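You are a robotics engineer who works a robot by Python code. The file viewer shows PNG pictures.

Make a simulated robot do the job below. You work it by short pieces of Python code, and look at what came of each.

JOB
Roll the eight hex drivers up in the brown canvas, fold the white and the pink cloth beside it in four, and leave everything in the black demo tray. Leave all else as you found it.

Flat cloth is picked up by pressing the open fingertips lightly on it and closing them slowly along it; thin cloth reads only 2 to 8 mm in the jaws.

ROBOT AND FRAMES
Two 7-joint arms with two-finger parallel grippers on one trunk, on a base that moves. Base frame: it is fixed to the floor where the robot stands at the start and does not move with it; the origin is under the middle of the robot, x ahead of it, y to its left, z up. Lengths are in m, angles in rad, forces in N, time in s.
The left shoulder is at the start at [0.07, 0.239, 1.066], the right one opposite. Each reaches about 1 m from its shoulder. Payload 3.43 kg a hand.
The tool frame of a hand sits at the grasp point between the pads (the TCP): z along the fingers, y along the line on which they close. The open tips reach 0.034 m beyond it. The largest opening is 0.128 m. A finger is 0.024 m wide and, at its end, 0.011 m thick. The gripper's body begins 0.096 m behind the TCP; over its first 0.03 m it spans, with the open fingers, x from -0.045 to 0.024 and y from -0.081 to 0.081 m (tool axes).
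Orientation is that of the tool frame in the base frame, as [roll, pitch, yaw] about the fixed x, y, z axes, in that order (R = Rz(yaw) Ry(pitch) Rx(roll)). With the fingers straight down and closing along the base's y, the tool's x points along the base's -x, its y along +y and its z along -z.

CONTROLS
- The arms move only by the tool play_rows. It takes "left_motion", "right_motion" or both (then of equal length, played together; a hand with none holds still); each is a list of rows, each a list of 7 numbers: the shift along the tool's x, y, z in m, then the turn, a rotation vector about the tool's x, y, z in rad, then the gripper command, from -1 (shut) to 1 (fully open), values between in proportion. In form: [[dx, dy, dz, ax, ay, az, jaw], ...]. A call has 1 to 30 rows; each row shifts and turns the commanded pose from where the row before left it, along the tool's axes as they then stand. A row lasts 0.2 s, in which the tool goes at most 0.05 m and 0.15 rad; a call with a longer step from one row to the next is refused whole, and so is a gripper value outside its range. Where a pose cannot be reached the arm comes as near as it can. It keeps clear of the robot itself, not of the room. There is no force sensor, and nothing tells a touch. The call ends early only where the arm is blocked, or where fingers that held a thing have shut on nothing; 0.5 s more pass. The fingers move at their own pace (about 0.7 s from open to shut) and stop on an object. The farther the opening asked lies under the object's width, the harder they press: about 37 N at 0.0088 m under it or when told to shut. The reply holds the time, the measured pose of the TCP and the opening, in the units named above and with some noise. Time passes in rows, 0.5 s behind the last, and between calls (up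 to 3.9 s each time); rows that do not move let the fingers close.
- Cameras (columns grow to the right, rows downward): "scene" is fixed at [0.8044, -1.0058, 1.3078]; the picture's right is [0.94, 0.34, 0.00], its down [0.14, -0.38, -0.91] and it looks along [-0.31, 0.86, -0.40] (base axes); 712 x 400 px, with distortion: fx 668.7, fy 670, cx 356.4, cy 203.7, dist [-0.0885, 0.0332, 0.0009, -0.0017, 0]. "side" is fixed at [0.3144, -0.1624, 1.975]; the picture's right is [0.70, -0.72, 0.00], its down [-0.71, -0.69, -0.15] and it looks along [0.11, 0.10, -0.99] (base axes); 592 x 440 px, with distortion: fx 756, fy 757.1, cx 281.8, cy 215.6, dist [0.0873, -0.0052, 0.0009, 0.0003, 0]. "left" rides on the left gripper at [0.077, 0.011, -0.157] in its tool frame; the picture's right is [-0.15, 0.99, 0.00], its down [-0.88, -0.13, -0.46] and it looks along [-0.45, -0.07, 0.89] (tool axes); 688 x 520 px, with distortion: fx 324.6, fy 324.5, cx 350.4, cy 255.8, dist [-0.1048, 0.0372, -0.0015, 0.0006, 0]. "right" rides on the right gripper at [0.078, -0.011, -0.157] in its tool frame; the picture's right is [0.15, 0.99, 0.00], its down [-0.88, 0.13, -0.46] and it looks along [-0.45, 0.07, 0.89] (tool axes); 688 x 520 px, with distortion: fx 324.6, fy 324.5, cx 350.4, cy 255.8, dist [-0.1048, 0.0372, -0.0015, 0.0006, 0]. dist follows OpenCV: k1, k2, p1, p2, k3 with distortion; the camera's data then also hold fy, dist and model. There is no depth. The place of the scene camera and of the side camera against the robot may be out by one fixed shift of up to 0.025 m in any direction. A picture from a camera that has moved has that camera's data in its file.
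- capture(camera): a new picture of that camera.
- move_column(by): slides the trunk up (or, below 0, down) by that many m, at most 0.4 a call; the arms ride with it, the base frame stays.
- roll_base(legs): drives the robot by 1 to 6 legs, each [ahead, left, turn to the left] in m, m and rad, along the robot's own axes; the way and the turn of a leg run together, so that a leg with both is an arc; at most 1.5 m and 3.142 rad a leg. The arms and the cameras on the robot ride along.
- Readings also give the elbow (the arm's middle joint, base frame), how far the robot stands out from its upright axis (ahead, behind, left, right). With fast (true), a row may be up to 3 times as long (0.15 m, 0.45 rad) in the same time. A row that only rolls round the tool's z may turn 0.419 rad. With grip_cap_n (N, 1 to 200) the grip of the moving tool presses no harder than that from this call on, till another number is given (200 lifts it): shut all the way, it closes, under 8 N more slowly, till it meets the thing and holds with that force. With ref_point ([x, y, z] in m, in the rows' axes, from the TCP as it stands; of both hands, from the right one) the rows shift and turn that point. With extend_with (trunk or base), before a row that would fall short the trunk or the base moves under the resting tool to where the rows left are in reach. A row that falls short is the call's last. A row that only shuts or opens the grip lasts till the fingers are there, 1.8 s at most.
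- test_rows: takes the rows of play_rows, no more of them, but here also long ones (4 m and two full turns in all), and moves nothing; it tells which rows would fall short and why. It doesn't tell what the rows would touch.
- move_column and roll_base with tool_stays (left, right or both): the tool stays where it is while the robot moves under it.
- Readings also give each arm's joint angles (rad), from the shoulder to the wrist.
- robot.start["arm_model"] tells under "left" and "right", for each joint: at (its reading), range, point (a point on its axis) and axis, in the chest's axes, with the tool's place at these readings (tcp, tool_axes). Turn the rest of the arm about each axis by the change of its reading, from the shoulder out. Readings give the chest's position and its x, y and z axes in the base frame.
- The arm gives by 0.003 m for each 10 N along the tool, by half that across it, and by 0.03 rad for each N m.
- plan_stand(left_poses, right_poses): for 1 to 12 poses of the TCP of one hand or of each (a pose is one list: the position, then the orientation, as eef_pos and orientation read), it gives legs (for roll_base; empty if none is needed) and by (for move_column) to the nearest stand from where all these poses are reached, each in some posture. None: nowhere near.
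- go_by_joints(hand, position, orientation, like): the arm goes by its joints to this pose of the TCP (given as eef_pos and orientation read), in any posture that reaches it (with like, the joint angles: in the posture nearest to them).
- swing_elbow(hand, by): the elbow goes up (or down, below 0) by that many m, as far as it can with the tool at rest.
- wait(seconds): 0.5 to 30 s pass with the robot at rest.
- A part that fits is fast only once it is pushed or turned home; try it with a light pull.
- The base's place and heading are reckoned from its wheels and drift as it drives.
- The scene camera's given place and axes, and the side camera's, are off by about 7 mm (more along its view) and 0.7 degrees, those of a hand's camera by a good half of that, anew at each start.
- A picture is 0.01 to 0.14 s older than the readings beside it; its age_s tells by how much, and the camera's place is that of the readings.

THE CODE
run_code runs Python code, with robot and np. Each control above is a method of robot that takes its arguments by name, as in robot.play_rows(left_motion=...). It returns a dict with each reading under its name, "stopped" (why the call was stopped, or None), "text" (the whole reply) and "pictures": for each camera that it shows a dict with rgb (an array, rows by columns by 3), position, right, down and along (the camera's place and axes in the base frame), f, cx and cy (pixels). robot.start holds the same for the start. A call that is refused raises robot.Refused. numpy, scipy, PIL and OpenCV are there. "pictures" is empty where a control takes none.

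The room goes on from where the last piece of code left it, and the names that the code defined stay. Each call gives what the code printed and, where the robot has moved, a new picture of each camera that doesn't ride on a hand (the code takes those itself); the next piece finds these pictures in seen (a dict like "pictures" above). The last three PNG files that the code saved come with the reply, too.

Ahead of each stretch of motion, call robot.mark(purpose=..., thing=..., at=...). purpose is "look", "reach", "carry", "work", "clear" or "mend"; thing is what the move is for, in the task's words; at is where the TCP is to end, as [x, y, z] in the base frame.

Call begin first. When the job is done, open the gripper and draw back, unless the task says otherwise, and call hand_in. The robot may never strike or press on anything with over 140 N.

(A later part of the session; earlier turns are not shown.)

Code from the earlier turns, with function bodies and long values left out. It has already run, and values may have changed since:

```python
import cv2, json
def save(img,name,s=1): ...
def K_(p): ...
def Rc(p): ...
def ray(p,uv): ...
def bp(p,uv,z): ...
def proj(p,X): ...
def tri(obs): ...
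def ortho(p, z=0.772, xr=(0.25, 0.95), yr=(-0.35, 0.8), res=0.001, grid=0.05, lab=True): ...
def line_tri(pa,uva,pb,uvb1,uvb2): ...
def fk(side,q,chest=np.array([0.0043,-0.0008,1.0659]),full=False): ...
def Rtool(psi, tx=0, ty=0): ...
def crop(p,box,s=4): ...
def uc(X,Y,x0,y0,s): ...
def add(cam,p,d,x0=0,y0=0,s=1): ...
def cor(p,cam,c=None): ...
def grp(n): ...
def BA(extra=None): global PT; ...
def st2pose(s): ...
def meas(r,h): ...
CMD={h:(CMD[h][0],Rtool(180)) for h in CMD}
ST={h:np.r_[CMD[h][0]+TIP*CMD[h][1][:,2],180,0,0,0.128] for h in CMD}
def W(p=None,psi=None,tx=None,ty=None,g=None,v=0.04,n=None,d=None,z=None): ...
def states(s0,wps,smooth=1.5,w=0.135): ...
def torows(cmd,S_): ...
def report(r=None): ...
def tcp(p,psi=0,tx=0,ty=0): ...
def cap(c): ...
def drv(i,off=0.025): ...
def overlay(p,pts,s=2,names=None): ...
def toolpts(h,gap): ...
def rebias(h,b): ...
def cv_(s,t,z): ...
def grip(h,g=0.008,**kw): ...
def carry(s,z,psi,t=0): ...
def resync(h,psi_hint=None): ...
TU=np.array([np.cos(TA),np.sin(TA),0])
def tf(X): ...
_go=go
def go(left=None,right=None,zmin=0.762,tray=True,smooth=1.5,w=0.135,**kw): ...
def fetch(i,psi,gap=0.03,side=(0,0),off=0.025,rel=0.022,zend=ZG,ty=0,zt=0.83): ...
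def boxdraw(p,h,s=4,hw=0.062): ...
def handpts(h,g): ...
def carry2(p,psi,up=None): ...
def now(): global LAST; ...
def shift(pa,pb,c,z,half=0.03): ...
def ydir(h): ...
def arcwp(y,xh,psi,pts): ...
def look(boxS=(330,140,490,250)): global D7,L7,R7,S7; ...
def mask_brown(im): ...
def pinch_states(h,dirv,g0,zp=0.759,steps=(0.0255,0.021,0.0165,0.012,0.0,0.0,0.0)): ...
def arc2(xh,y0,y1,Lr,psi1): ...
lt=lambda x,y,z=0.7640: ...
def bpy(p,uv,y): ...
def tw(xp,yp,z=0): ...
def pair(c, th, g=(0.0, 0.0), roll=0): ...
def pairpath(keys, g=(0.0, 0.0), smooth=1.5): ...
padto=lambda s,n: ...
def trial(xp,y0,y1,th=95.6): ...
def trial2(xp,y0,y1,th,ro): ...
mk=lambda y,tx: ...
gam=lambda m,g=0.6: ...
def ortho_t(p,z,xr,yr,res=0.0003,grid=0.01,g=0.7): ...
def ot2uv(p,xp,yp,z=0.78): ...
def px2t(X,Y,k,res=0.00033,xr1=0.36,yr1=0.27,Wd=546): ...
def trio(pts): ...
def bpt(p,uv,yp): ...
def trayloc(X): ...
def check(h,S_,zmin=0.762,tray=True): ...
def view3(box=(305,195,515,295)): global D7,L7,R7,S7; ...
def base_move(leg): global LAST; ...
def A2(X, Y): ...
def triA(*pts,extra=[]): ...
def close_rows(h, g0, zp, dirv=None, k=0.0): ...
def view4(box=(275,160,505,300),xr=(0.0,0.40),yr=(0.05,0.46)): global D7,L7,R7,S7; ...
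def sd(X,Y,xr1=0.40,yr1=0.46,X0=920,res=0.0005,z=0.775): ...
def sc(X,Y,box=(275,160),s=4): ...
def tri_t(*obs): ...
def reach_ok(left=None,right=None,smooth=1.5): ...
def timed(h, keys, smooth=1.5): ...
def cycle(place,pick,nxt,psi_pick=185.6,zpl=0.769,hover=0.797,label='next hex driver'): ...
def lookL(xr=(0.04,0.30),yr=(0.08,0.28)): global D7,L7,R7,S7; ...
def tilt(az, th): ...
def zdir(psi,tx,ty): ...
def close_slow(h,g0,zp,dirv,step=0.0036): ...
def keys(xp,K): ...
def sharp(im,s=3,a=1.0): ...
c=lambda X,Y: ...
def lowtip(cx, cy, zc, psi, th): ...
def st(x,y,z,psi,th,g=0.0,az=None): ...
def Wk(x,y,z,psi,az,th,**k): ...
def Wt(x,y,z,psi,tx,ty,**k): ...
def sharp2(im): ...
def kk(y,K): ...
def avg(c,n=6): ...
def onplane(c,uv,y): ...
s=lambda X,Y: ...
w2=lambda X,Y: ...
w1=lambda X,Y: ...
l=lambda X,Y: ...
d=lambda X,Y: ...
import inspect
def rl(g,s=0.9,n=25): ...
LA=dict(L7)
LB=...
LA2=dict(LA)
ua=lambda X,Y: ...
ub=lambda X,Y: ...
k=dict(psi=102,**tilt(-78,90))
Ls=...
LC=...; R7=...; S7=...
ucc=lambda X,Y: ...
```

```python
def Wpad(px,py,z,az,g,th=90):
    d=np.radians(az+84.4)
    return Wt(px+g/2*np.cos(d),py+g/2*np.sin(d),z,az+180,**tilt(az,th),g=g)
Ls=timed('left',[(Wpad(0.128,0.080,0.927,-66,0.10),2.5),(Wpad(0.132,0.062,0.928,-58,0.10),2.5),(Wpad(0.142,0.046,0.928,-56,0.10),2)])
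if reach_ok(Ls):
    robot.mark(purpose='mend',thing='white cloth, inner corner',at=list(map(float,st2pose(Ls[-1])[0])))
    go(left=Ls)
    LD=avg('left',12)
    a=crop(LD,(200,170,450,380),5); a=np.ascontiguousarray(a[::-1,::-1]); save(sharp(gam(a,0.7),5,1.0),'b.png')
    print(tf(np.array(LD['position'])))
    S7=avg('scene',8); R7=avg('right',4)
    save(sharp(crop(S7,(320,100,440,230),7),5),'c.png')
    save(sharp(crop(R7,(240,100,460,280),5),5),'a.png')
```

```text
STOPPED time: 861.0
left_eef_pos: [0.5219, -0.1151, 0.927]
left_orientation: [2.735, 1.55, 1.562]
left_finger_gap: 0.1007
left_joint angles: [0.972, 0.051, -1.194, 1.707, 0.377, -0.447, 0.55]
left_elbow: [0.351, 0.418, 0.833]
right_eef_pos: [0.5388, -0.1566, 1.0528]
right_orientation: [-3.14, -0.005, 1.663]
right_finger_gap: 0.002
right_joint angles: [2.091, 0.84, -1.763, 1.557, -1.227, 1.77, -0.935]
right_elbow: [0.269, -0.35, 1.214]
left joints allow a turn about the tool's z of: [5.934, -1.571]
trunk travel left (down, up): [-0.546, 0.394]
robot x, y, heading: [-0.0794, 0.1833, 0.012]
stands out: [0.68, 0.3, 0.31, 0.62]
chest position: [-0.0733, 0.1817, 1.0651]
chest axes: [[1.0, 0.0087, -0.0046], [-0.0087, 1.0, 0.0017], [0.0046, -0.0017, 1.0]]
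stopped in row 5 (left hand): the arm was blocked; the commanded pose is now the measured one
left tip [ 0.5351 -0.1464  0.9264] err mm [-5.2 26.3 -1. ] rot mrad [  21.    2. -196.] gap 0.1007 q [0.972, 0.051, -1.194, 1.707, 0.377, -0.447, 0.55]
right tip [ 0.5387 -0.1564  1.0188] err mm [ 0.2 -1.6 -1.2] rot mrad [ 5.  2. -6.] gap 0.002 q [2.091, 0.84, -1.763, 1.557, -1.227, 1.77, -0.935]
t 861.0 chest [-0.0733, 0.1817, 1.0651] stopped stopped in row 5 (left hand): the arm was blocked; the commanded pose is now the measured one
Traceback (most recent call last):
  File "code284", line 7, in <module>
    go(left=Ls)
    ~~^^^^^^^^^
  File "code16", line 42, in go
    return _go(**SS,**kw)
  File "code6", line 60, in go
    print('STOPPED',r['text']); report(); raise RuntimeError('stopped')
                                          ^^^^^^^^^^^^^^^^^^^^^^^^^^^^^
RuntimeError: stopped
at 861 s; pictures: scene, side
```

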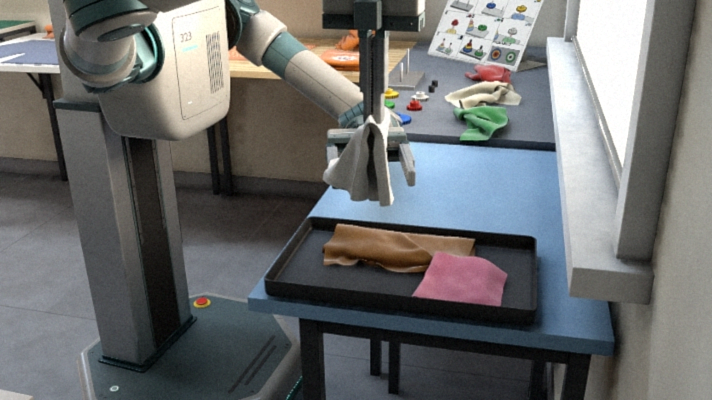

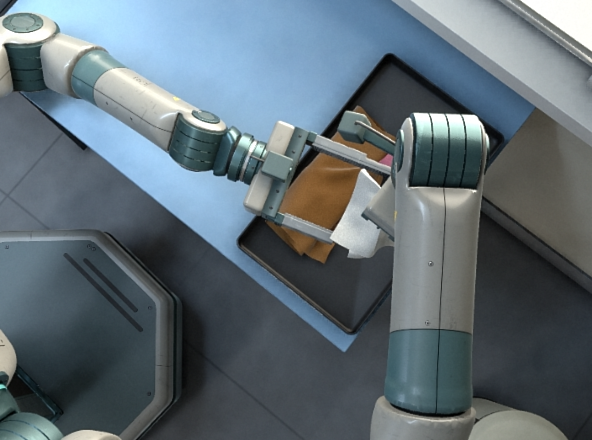

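```python
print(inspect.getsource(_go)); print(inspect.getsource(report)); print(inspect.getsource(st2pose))
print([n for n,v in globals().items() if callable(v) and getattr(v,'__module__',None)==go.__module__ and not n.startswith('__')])
print(tf(np.array([0.351,0.418,0.833])), ST, CMD)
S7=avg('scene',6); D7=avg('side',4)
save(sharp(crop(S7,(280,0,520,200),4),4),'c.png')
save(cv2.resize(D7['rgb'],None,fx=2,fy=2,interpolation=cv2.INTER_CUBIC),'a.png')
LD=avg('left',12)
a=crop(LD,(200,170,450,380),5); a=np.ascontiguousarray(a[::-1,::-1]); save(sharp(gam(a,0.7),5,1.0),'b.png')
```

```text
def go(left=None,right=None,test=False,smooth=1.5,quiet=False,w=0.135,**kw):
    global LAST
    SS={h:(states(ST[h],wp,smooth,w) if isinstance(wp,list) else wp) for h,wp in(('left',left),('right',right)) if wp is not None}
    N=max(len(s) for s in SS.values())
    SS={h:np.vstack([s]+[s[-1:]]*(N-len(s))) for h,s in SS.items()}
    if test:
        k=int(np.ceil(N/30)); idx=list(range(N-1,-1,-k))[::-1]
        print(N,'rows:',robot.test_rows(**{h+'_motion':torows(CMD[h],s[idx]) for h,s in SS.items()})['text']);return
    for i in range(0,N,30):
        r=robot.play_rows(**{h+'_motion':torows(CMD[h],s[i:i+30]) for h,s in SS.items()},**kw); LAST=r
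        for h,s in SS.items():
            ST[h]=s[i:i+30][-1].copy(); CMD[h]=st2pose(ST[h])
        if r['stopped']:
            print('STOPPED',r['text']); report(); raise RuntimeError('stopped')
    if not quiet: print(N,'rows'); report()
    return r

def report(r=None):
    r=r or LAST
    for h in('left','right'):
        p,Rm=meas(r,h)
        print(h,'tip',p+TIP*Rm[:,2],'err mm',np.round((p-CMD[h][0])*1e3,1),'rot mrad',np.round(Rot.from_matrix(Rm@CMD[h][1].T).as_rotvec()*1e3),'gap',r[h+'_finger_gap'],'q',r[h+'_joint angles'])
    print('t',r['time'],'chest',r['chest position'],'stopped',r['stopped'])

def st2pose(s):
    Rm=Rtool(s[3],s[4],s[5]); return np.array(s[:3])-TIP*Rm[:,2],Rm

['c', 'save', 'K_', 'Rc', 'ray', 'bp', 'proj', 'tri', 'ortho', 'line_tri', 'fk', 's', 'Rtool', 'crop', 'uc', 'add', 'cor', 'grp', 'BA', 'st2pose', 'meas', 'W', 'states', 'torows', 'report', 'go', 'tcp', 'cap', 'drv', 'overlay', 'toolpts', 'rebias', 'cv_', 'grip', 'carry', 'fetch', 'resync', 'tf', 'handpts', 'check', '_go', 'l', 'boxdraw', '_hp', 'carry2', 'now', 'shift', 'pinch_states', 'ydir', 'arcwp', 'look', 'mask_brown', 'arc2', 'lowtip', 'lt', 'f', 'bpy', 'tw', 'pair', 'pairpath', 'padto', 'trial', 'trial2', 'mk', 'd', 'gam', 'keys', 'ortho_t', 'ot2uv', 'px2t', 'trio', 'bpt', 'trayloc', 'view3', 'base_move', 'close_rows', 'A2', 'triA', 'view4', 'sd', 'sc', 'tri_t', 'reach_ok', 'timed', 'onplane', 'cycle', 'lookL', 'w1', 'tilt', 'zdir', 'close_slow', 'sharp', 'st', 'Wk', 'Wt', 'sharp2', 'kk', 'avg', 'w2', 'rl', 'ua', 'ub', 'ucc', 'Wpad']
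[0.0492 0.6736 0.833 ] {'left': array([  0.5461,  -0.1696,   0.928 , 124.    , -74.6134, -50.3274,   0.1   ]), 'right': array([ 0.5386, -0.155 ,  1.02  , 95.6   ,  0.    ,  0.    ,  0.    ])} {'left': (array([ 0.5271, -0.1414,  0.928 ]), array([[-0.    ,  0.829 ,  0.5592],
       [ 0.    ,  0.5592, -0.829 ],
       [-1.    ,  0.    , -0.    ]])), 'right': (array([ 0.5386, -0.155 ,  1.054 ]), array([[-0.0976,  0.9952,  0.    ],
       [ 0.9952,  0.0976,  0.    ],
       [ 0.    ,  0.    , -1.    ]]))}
at 862 s; pictures: c.png, a.png, b.png
```

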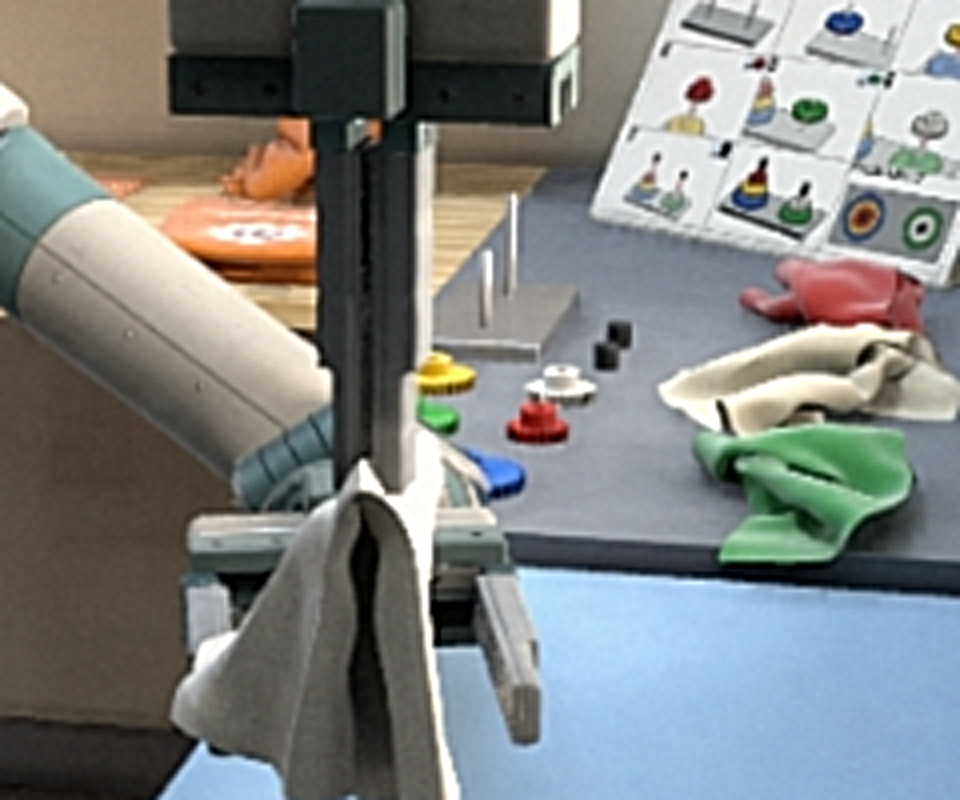

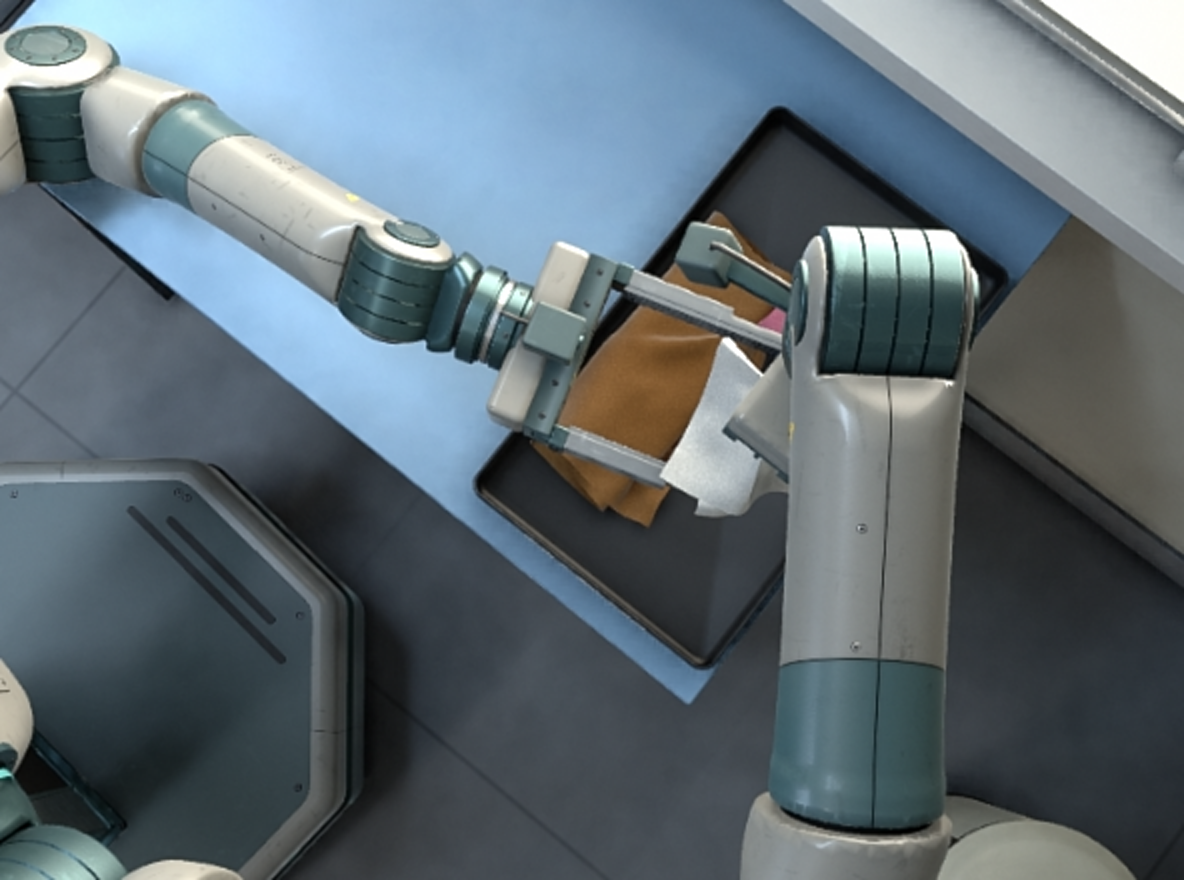

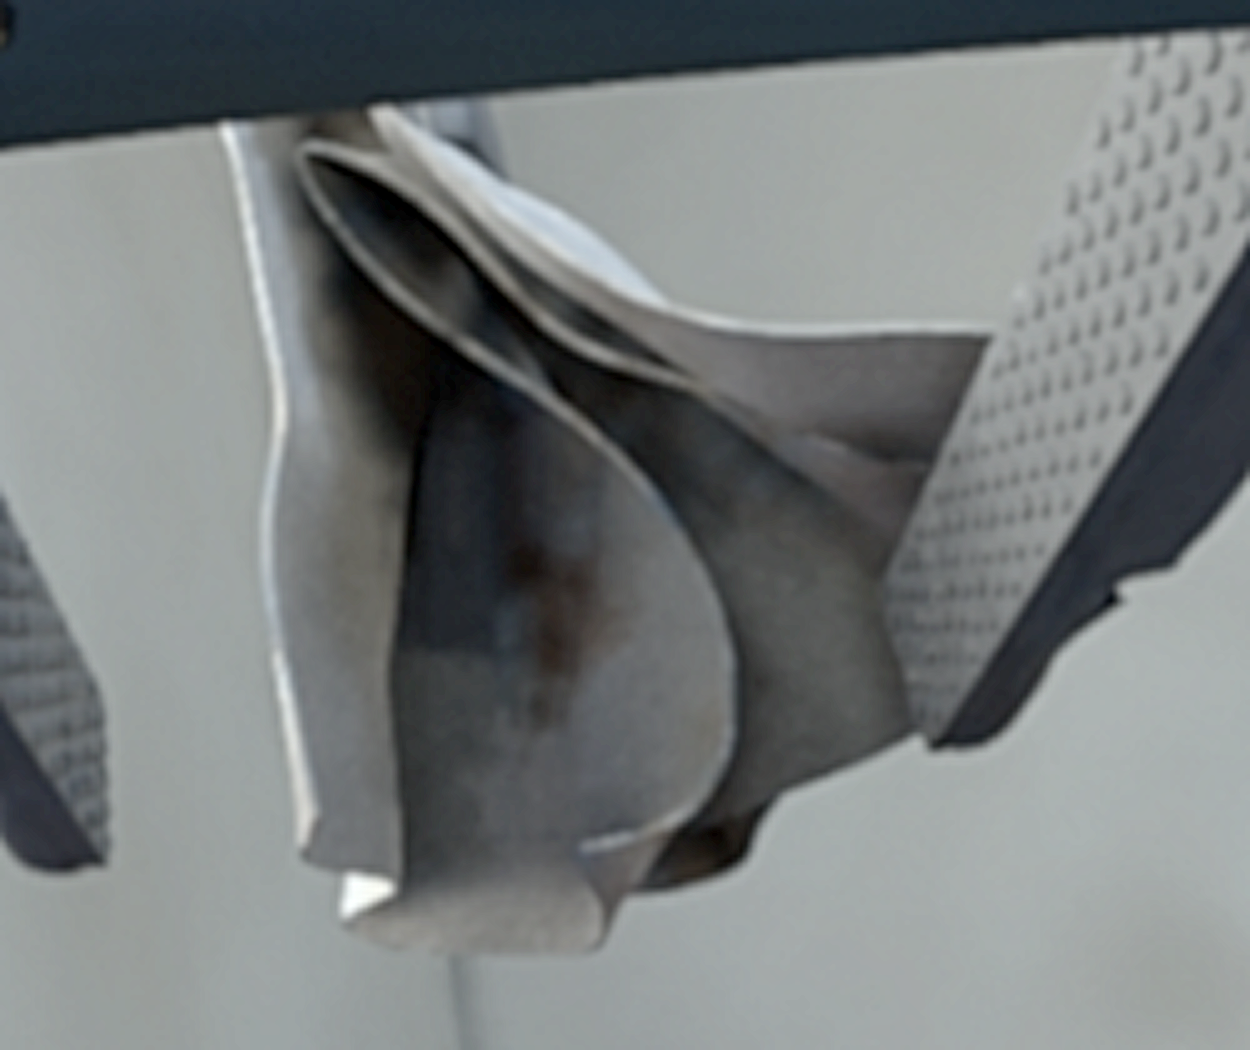

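```python
robot.mark(purpose='mend',thing='left elbow, clear of the table',at=[0.5219,-0.1151,0.927])
r=robot.swing_elbow(hand='left',by=0.10); LAST=r
print(r['text'])
```

```text
time: 863.2
left_eef_pos: [0.5214, -0.1149, 0.9275]
left_orientation: [2.716, 1.552, 1.543]
left_finger_gap: 0.1007
left_joint angles: [1.251, 0.108, -1.539, 1.707, -0.19, -0.41, 1.429]
left_elbow: [0.398, 0.441, 0.932]
right_eef_pos: [0.5381, -0.1566, 1.0535]
right_orientation: [-3.14, -0.005, 1.665]
right_finger_gap: 0.002
right_joint angles: [2.091, 0.841, -1.763, 1.56, -1.227, 1.77, -0.935]
right_elbow: [0.268, -0.351, 1.214]
trunk travel left (down, up): [-0.546, 0.394]
robot x, y, heading: [-0.0792, 0.1834, 0.012]
stands out: [0.68, 0.3, 0.32, 0.62]
chest position: [-0.0734, 0.1819, 1.0653]
chest axes: [[1.0, 0.0088, -0.0043], [-0.0088, 1.0, 0.0017], [0.0044, -0.0017, 1.0]]
at 863 s; pictures: scene, side
```

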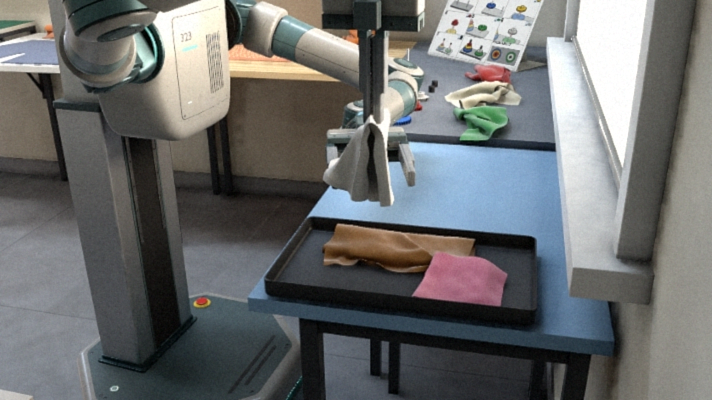

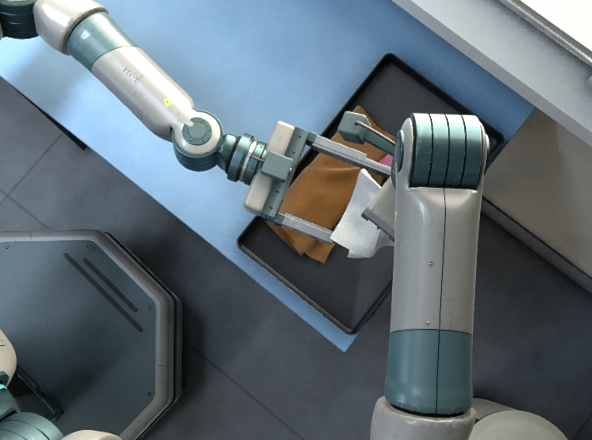

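```python
resync('left',113)
print(tf(ST['left'][:3]))
Ls=timed('left',[(Wpad(0.132,0.062,0.928,-64,0.10,84),2.5),(Wpad(0.141,0.046,0.928,-62,0.10,80),2.5)])
if reach_ok(Ls):
    robot.mark(purpose='mend',thing='white cloth, inner corner',at=list(map(float,st2pose(Ls[-1])[0])))
    r=go(left=Ls); print(r['left_elbow'])
    LD=avg('left',12)
    a=crop(LD,(200,170,450,380),5); a=np.ascontiguousarray(a[::-1,::-1]); save(sharp(gam(a,0.7),5,1.0),'b.png')
    print(tf(np.array(LD['position'])))
    S7=avg('scene',8); R7=avg('right',4)
    save(sharp(crop(S7,(320,100,440,230),7),5),'c.png')
    save(sharp(crop(R7,(240,100,460,280),5),5),'a.png')
```

```text
left [  0.5346  -0.1462   0.9269 112.3512 -82.0659 -34.4904   0.1   ]
[0.1768 0.0942 0.9269]
7 rows
left tip [ 0.547 -0.174  0.928] err mm [-0.8  0.2 -0.2] rot mrad [-4. -4. -0.] gap 0.1007 q [1.435, 0.01, -1.658, 1.665, 0.042, -0.578, 1.45]
right tip [ 0.538  -0.1565  1.0195] err mm [-0.5 -1.7 -0.5] rot mrad [ 5.  2. -4.] gap 0.002 q [2.089, 0.841, -1.763, 1.562, -1.229, 1.768, -0.934]
t 864.9 chest [-0.0733, 0.1816, 1.0665] stopped None
[0.414, 0.4, 1.006]
[0.1236 0.2545 0.8807]
at 865 s; pictures: scene, side, b.png, c.png, a.png
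```

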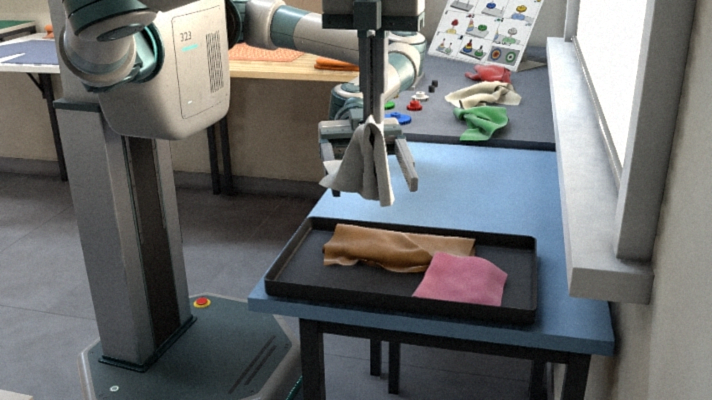

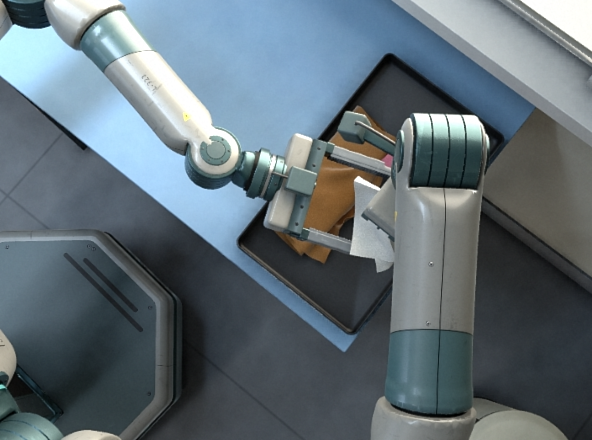

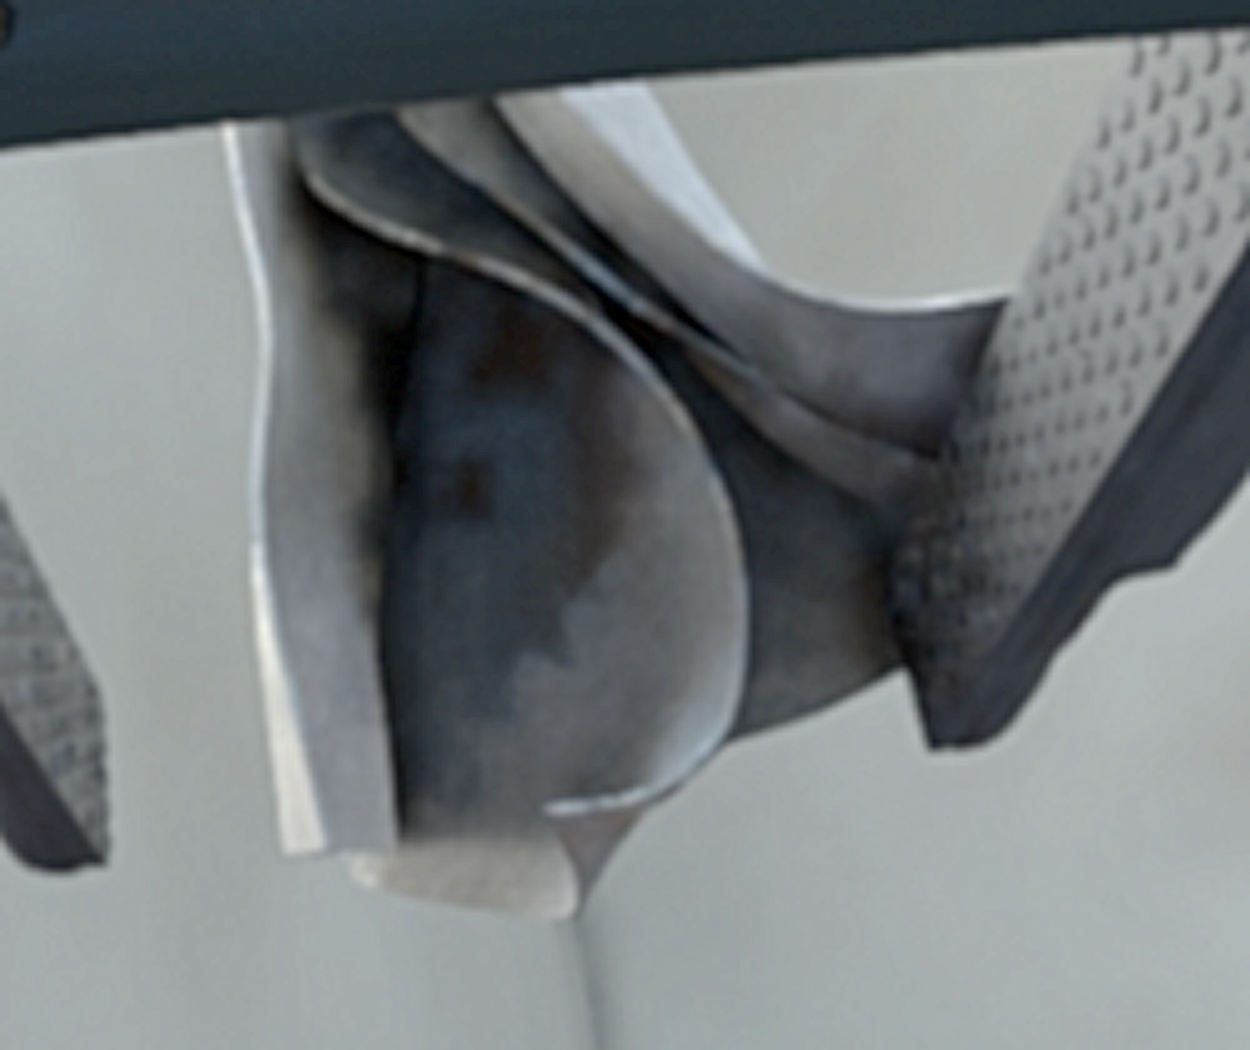

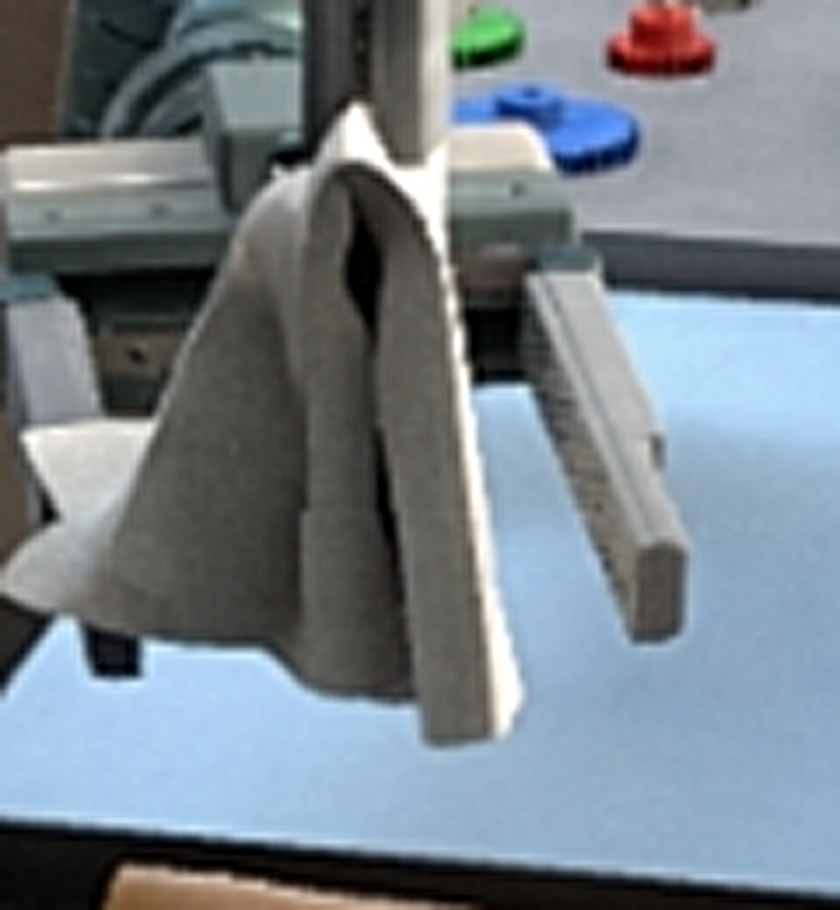

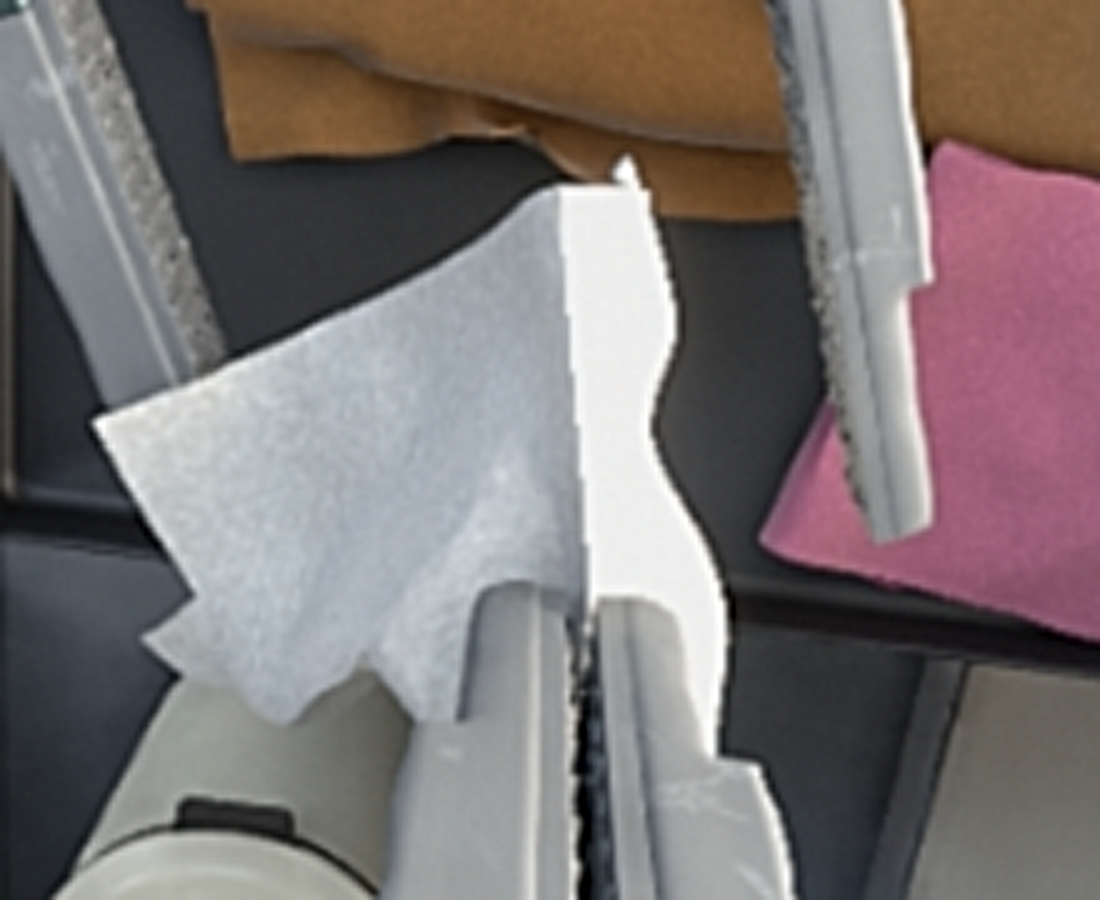

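```python
def curve_tri(c1,P1,c2,P2):
    # for each point of P1 find best match along polyline P2
    P2=np.array(P2,float); t=np.linspace(0,len(P2)-1,200); Q=np.c_[np.interp(t,range(len(P2)),P2[:,0]),np.interp(t,range(len(P2)),P2[:,1])]
    for p in P1:
        best=None
        for q in Q:
            X,e=tri([(c1,ucc(*p)),(c2,ucc(*q))]); e=np.abs(e).sum()
            Xt=tf(X)
            if 0<Xt[1]<0.17 and (best is None or e<best[0]): best=(e,Xt,q)
        if best: print(p,best[1].round(3),round(best[0],1),best[2].round())
edgeD=[(305,180),(400,235),(500,272),(590,320),(680,405),(730,500),(747,620),(735,720),(690,770),(630,797),(545,808)]
edgeC=[(352,135),(420,230),(500,305),(580,375),(650,440),(720,530),(755,630),(758,720),(735,780),(690,808),(635,822)]
curve_tri(LC,edgeC,LD,edgeD)
print('corner',tri_t((LC,ucc(635,822)),(LD,ucc(545,808))),'T2c',tri_t((LC,ucc(347,818)),(LD,ucc(285,852))), tri_t((LC,ucc(405,750)),(LD,ucc(325,845))))
print('low',tri_t((LC,ucc(612,920)),(LD,ucc(578,912))))
```

```text
(352, 135) [0.18  0.14  0.971] 50.4 [305. 180.]
(420, 230) [0.178 0.132 0.97 ] 12.2 [305. 180.]
(500, 305) [0.171 0.129 0.961] 0.6 [377. 221.]
(580, 375) [0.162 0.115 0.959] 0.0 [514. 280.]
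(650, 440) [0.155 0.107 0.953] 0.7 [618. 347.]
(720, 530) [0.149 0.104 0.94 ] 0.4 [706. 455.]
(755, 630) [0.148 0.105 0.925] 0.0 [742. 587.]
(758, 720) [0.153 0.135 0.903] 0.0 [642. 791.]
(735, 780) [0.155 0.107 0.908] 6.6 [693. 767.]
(690, 808) [0.159 0.089 0.911] 4.6 [690. 769.]
(635, 822) [0.164 0.033 0.929] 0.0 [735. 718.]
corner (array([0.1673, 0.1126, 0.9046]), [(np.float64(2.5), np.float64(4.0)), (np.float64(-3.2), np.float64(-4.6))]) T2c (array([0.1981, 0.1082, 0.9094]), [(np.float64(-0.6), np.float64(-0.9)), (np.float64(0.8), np.float64(0.9))]) (array([0.1876, 0.1237, 0.9081]), [(np.float64(-3.2), np.float64(-4.0)), (np.float64(4.1), np.float64(4.4))])
low (array([0.1713, 0.0957, 0.8977]), [(np.float64(1.5), np.float64(2.0)), (np.float64(-1.8), np.float64(-2.3))])
at 865 s; pictures: none, as the robot has not moved
```

```python
Ls=timed('left',[(Wpad(0.154,0.064,0.927,-70,0.085,80),3),(Wpad(0.180,0.080,0.925,-82,0.05,80),4)])
if reach_ok(Ls):
    robot.mark(purpose='mend',thing='white cloth, inner corner',at=list(map(float,st2pose(Ls[-1])[0])))
    r=go(left=Ls); print(r['left_elbow'])
    LE=avg('left',12)
    a=crop(LE,(200,170,450,380),5); a=np.ascontiguousarray(a[::-1,::-1]); save(sharp(gam(a,0.7),5,1.0),'b.png')
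    print(tf(np.array(LE['position'])))
    S7=avg('scene',8); R7=avg('right',4)
    save(sharp(crop(S7,(320,100,440,230),7),5),'c.png')
    save(sharp(crop(R7,(240,100,460,280),5),5),'a.png')
```

```text
9 rows
left tip [ 0.5633 -0.1561  0.9253] err mm [-0.6  0.5  0.2] rot mrad [-2.  0.  0.] gap 0.0495 q [1.513, 0.07, -1.742, 1.422, 0.11, 0.077, 1.412]
right tip [ 0.5381 -0.1564  1.0197] err mm [-0.5 -1.6 -0.3] rot mrad [ 5.  1. -4.] gap 0.002 q [2.091, 0.843, -1.763, 1.562, -1.229, 1.768, -0.934]
t 867.7 chest [-0.0732, 0.1819, 1.0665] stopped None
[0.418, 0.425, 1.037]
[0.2097 0.2806 0.8786]
at 868 s; pictures: scene, side, b.png, c.png, a.png
```

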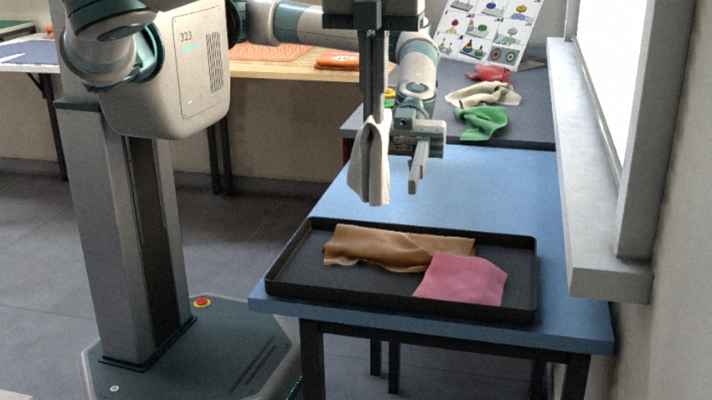

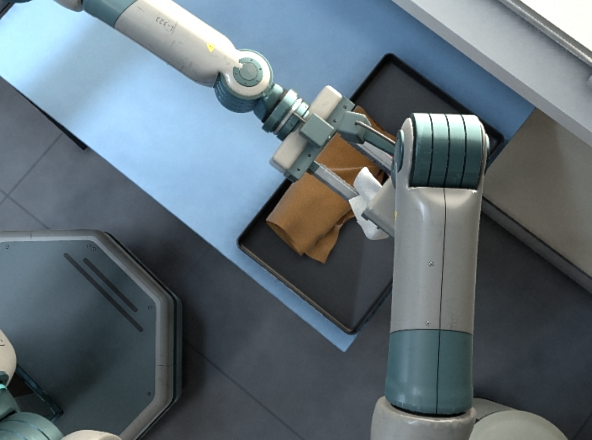

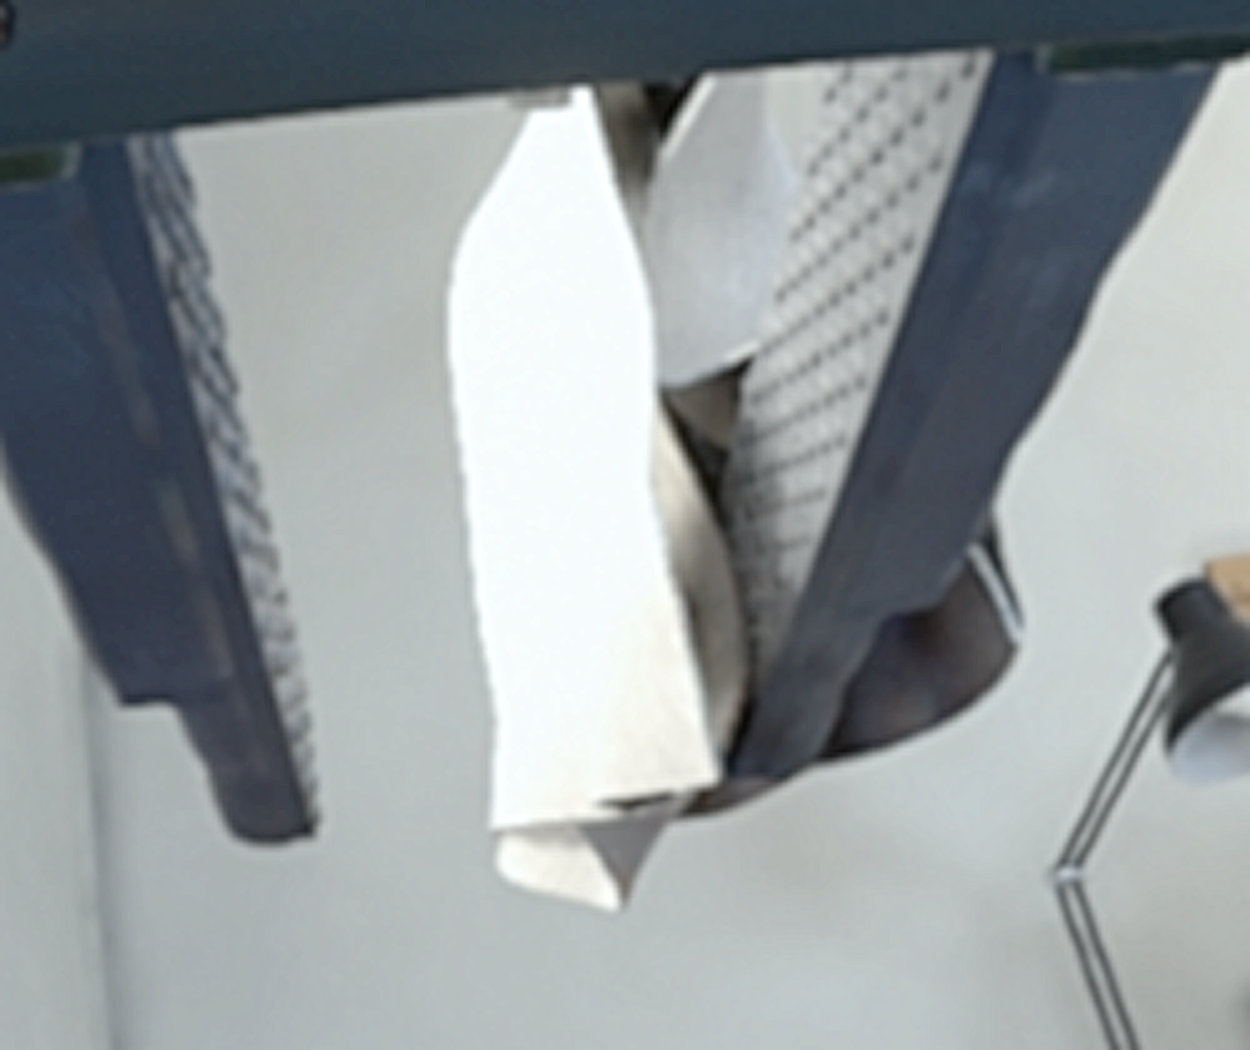

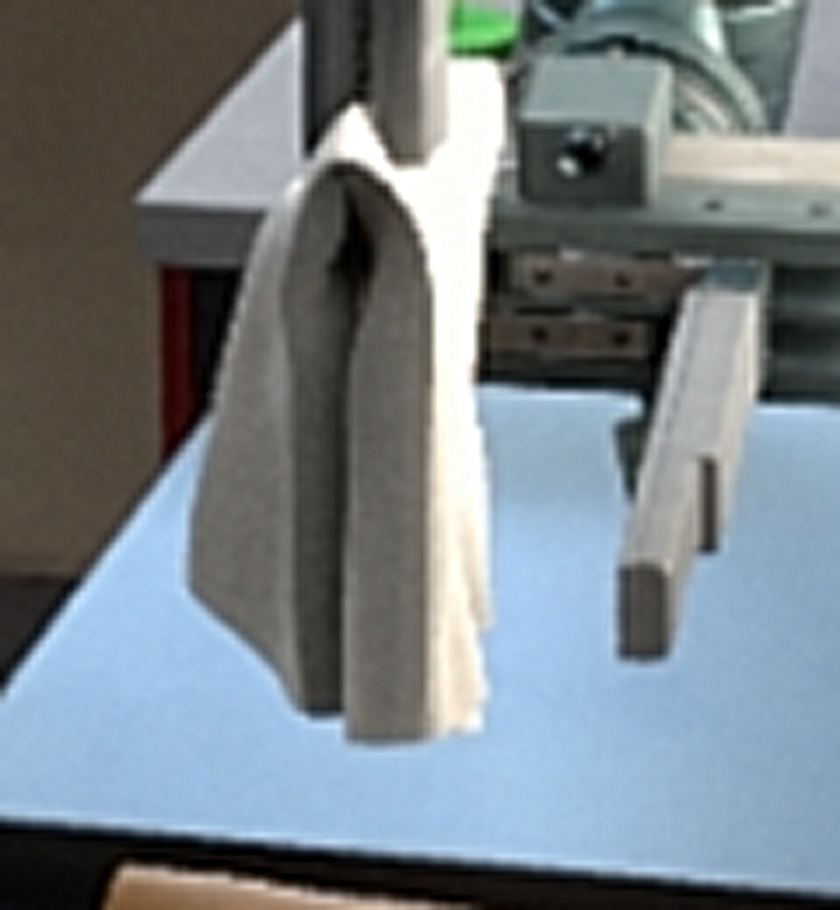

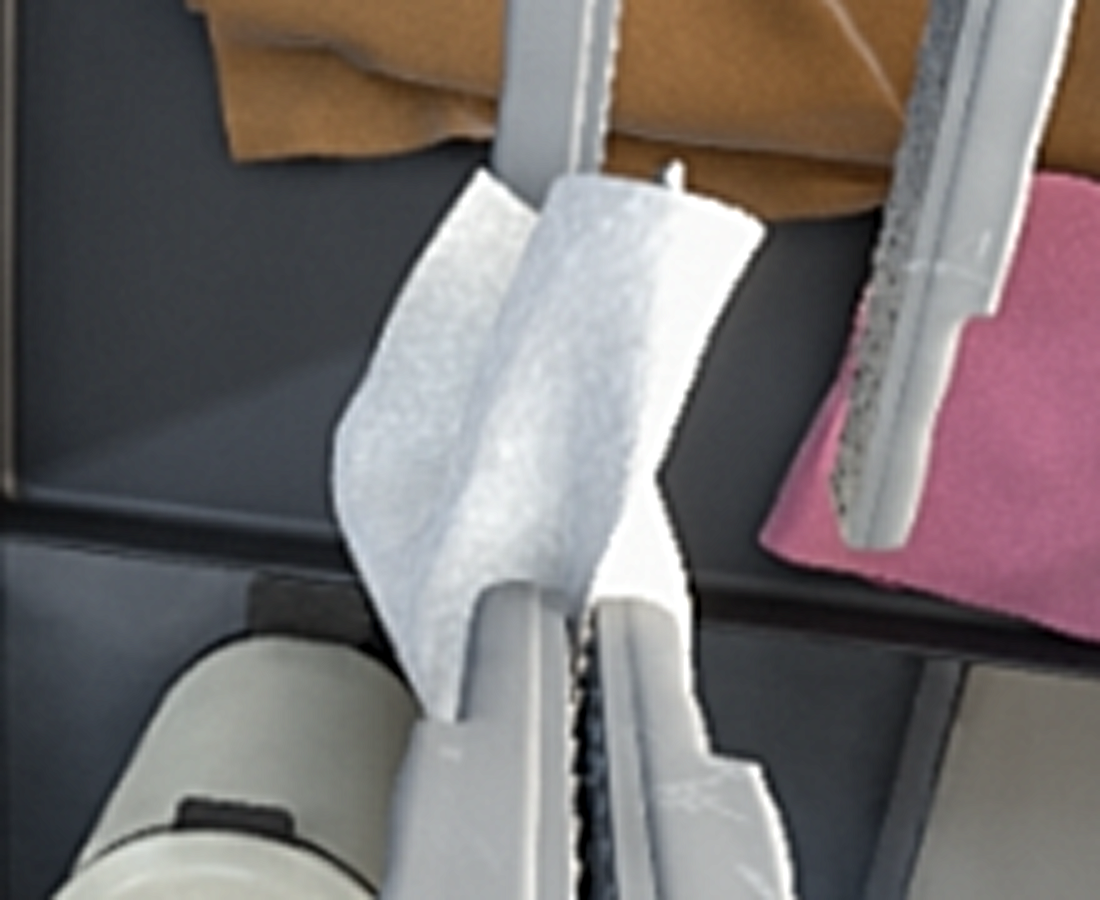

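```python
p_,Rm_=meas(LAST,'left'); g_=LAST['left_finger_gap']
def onpad(cam,uv,side,p_=None,Rm_=None,g_=None):
    a_=np.array(cam['position']); d=bp(cam,uv,a_[2]+0.1)-a_; d=d*np.sign(d@np.array(cam['along']))
    a=Rm_.T@(a_-p_); d=Rm_.T@d; t=(side*g_/2-a[1])/d[1]; q=a+t*d
    return (q-[0,0,0.034]).round(4), tf(p_+Rm_@q).round(3)
sd_=np.sign(Rm_[:,1]@(-TU)); print(sd_)
for nm,c_ in dict(padtip=(730,775),e1=(750,650),e2=(738,590),e3=(742,715),e4=(715,510),padtop=(720,520),T1=(755,345)).items():
    print(nm,onpad(LE,ucc(*c_),sd_,p_,Rm_,g_))
a=crop(LE,(270,190,360,320),9); a=np.ascontiguousarray(a[::-1,::-1]); save(sharp(a,8,1.0),'b.png')
```

```text
-1.0
padtip (array([ 0.0144, -0.0247, -0.008 ]), array([0.179, 0.091, 0.912]))
e1 (array([ 0.0094, -0.0247, -0.0318]), array([0.178, 0.113, 0.921]))
e2 (array([ 0.0026, -0.0247, -0.0328]), array([0.178, 0.113, 0.928]))
e3 (array([ 0.0124, -0.0247, -0.0212]), array([0.179, 0.104, 0.917]))
e4 (array([-0.0086, -0.0247, -0.0312]), array([0.178, 0.11 , 0.939]))
padtop (array([-0.0066, -0.0247, -0.0323]), array([0.178, 0.111, 0.937]))
T1 (array([-0.0085, -0.0247, -0.0622]), array([0.177, 0.14 , 0.944]))
at 868 s; pictures: b.png
```

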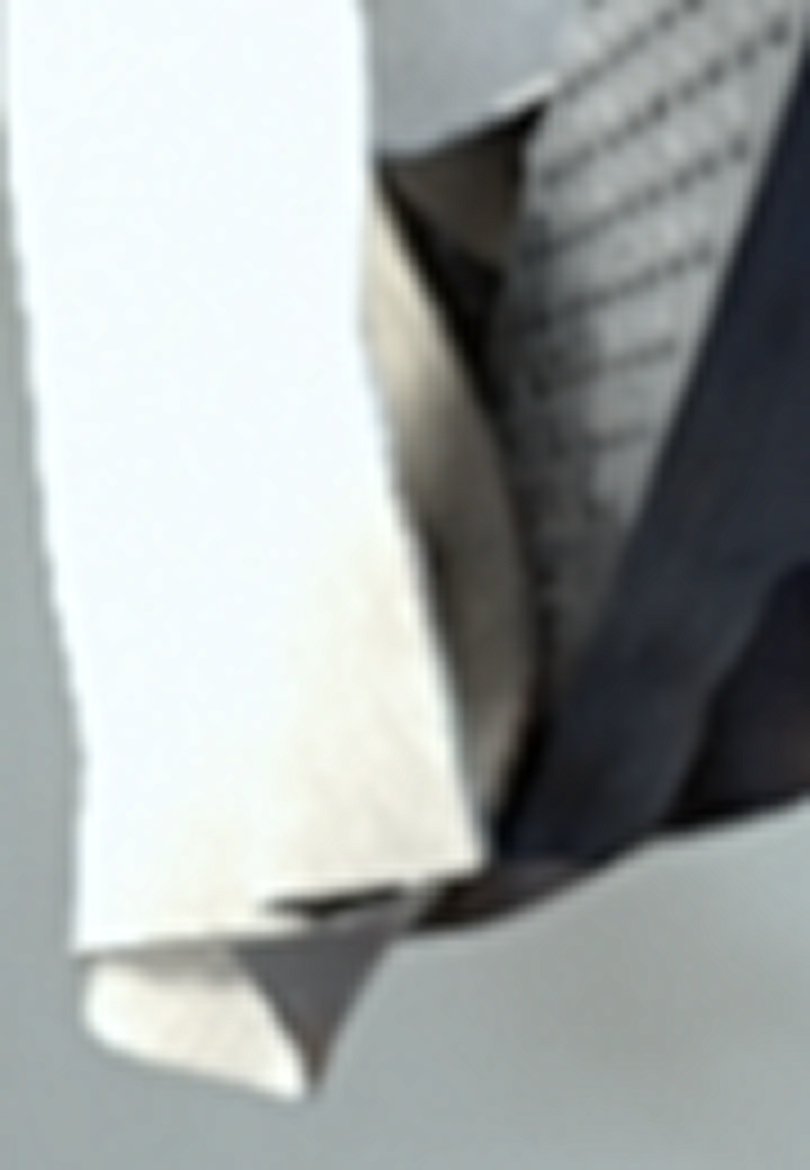

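```python
Ls=timed('left',[(Wpad(0.187,0.105,0.922,-84,0.045,82),3),(Wpad(0.183,0.150,0.916,-82,0.045,84),3),(Wpad(0.135,0.205,0.918,-78,0.08,84),3)])
if reach_ok(Ls):
    robot.mark(purpose='clear',thing='white cloth',at=list(map(float,st2pose(Ls[-1])[0])))
    r=go(left=Ls); print(r['left_elbow'])
    LF=avg('left',12)
    a=crop(LF,(250,170,410,330),7); a=np.ascontiguousarray(a[::-1,::-1]); save(sharp(gam(a,0.8),7,1.0),'b.png')
    print(tf(np.array(LF['position'])))
    S7=avg('scene',8); R7=avg('right',4)
    save(sharp(crop(S7,(320,100,440,230),7),5),'c.png')
    save(sharp(crop(R7,(240,100,460,280),5),5),'a.png')
```

```text
11 rows
left tip [ 0.5201 -0.0315  0.9177] err mm [-1.1  0.2 -0.3] rot mrad [ 1. -4. -2.] gap 0.0805 q [1.367, 0.393, -1.627, 1.836, 0.061, -0.091, 1.29]
right tip [ 0.5381 -0.1565  1.0195] err mm [-0.4 -1.7 -0.5] rot mrad [ 5.  2. -4.] gap 0.002 q [2.089, 0.843, -1.763, 1.56, -1.229, 1.768, -0.935]
t 870.4 chest [-0.0734, 0.1824, 1.0665] stopped None
[0.388, 0.561, 0.982]
[0.166  0.4053 0.858 ]
at 870 s; pictures: scene, side, b.png, c.png, a.png
```

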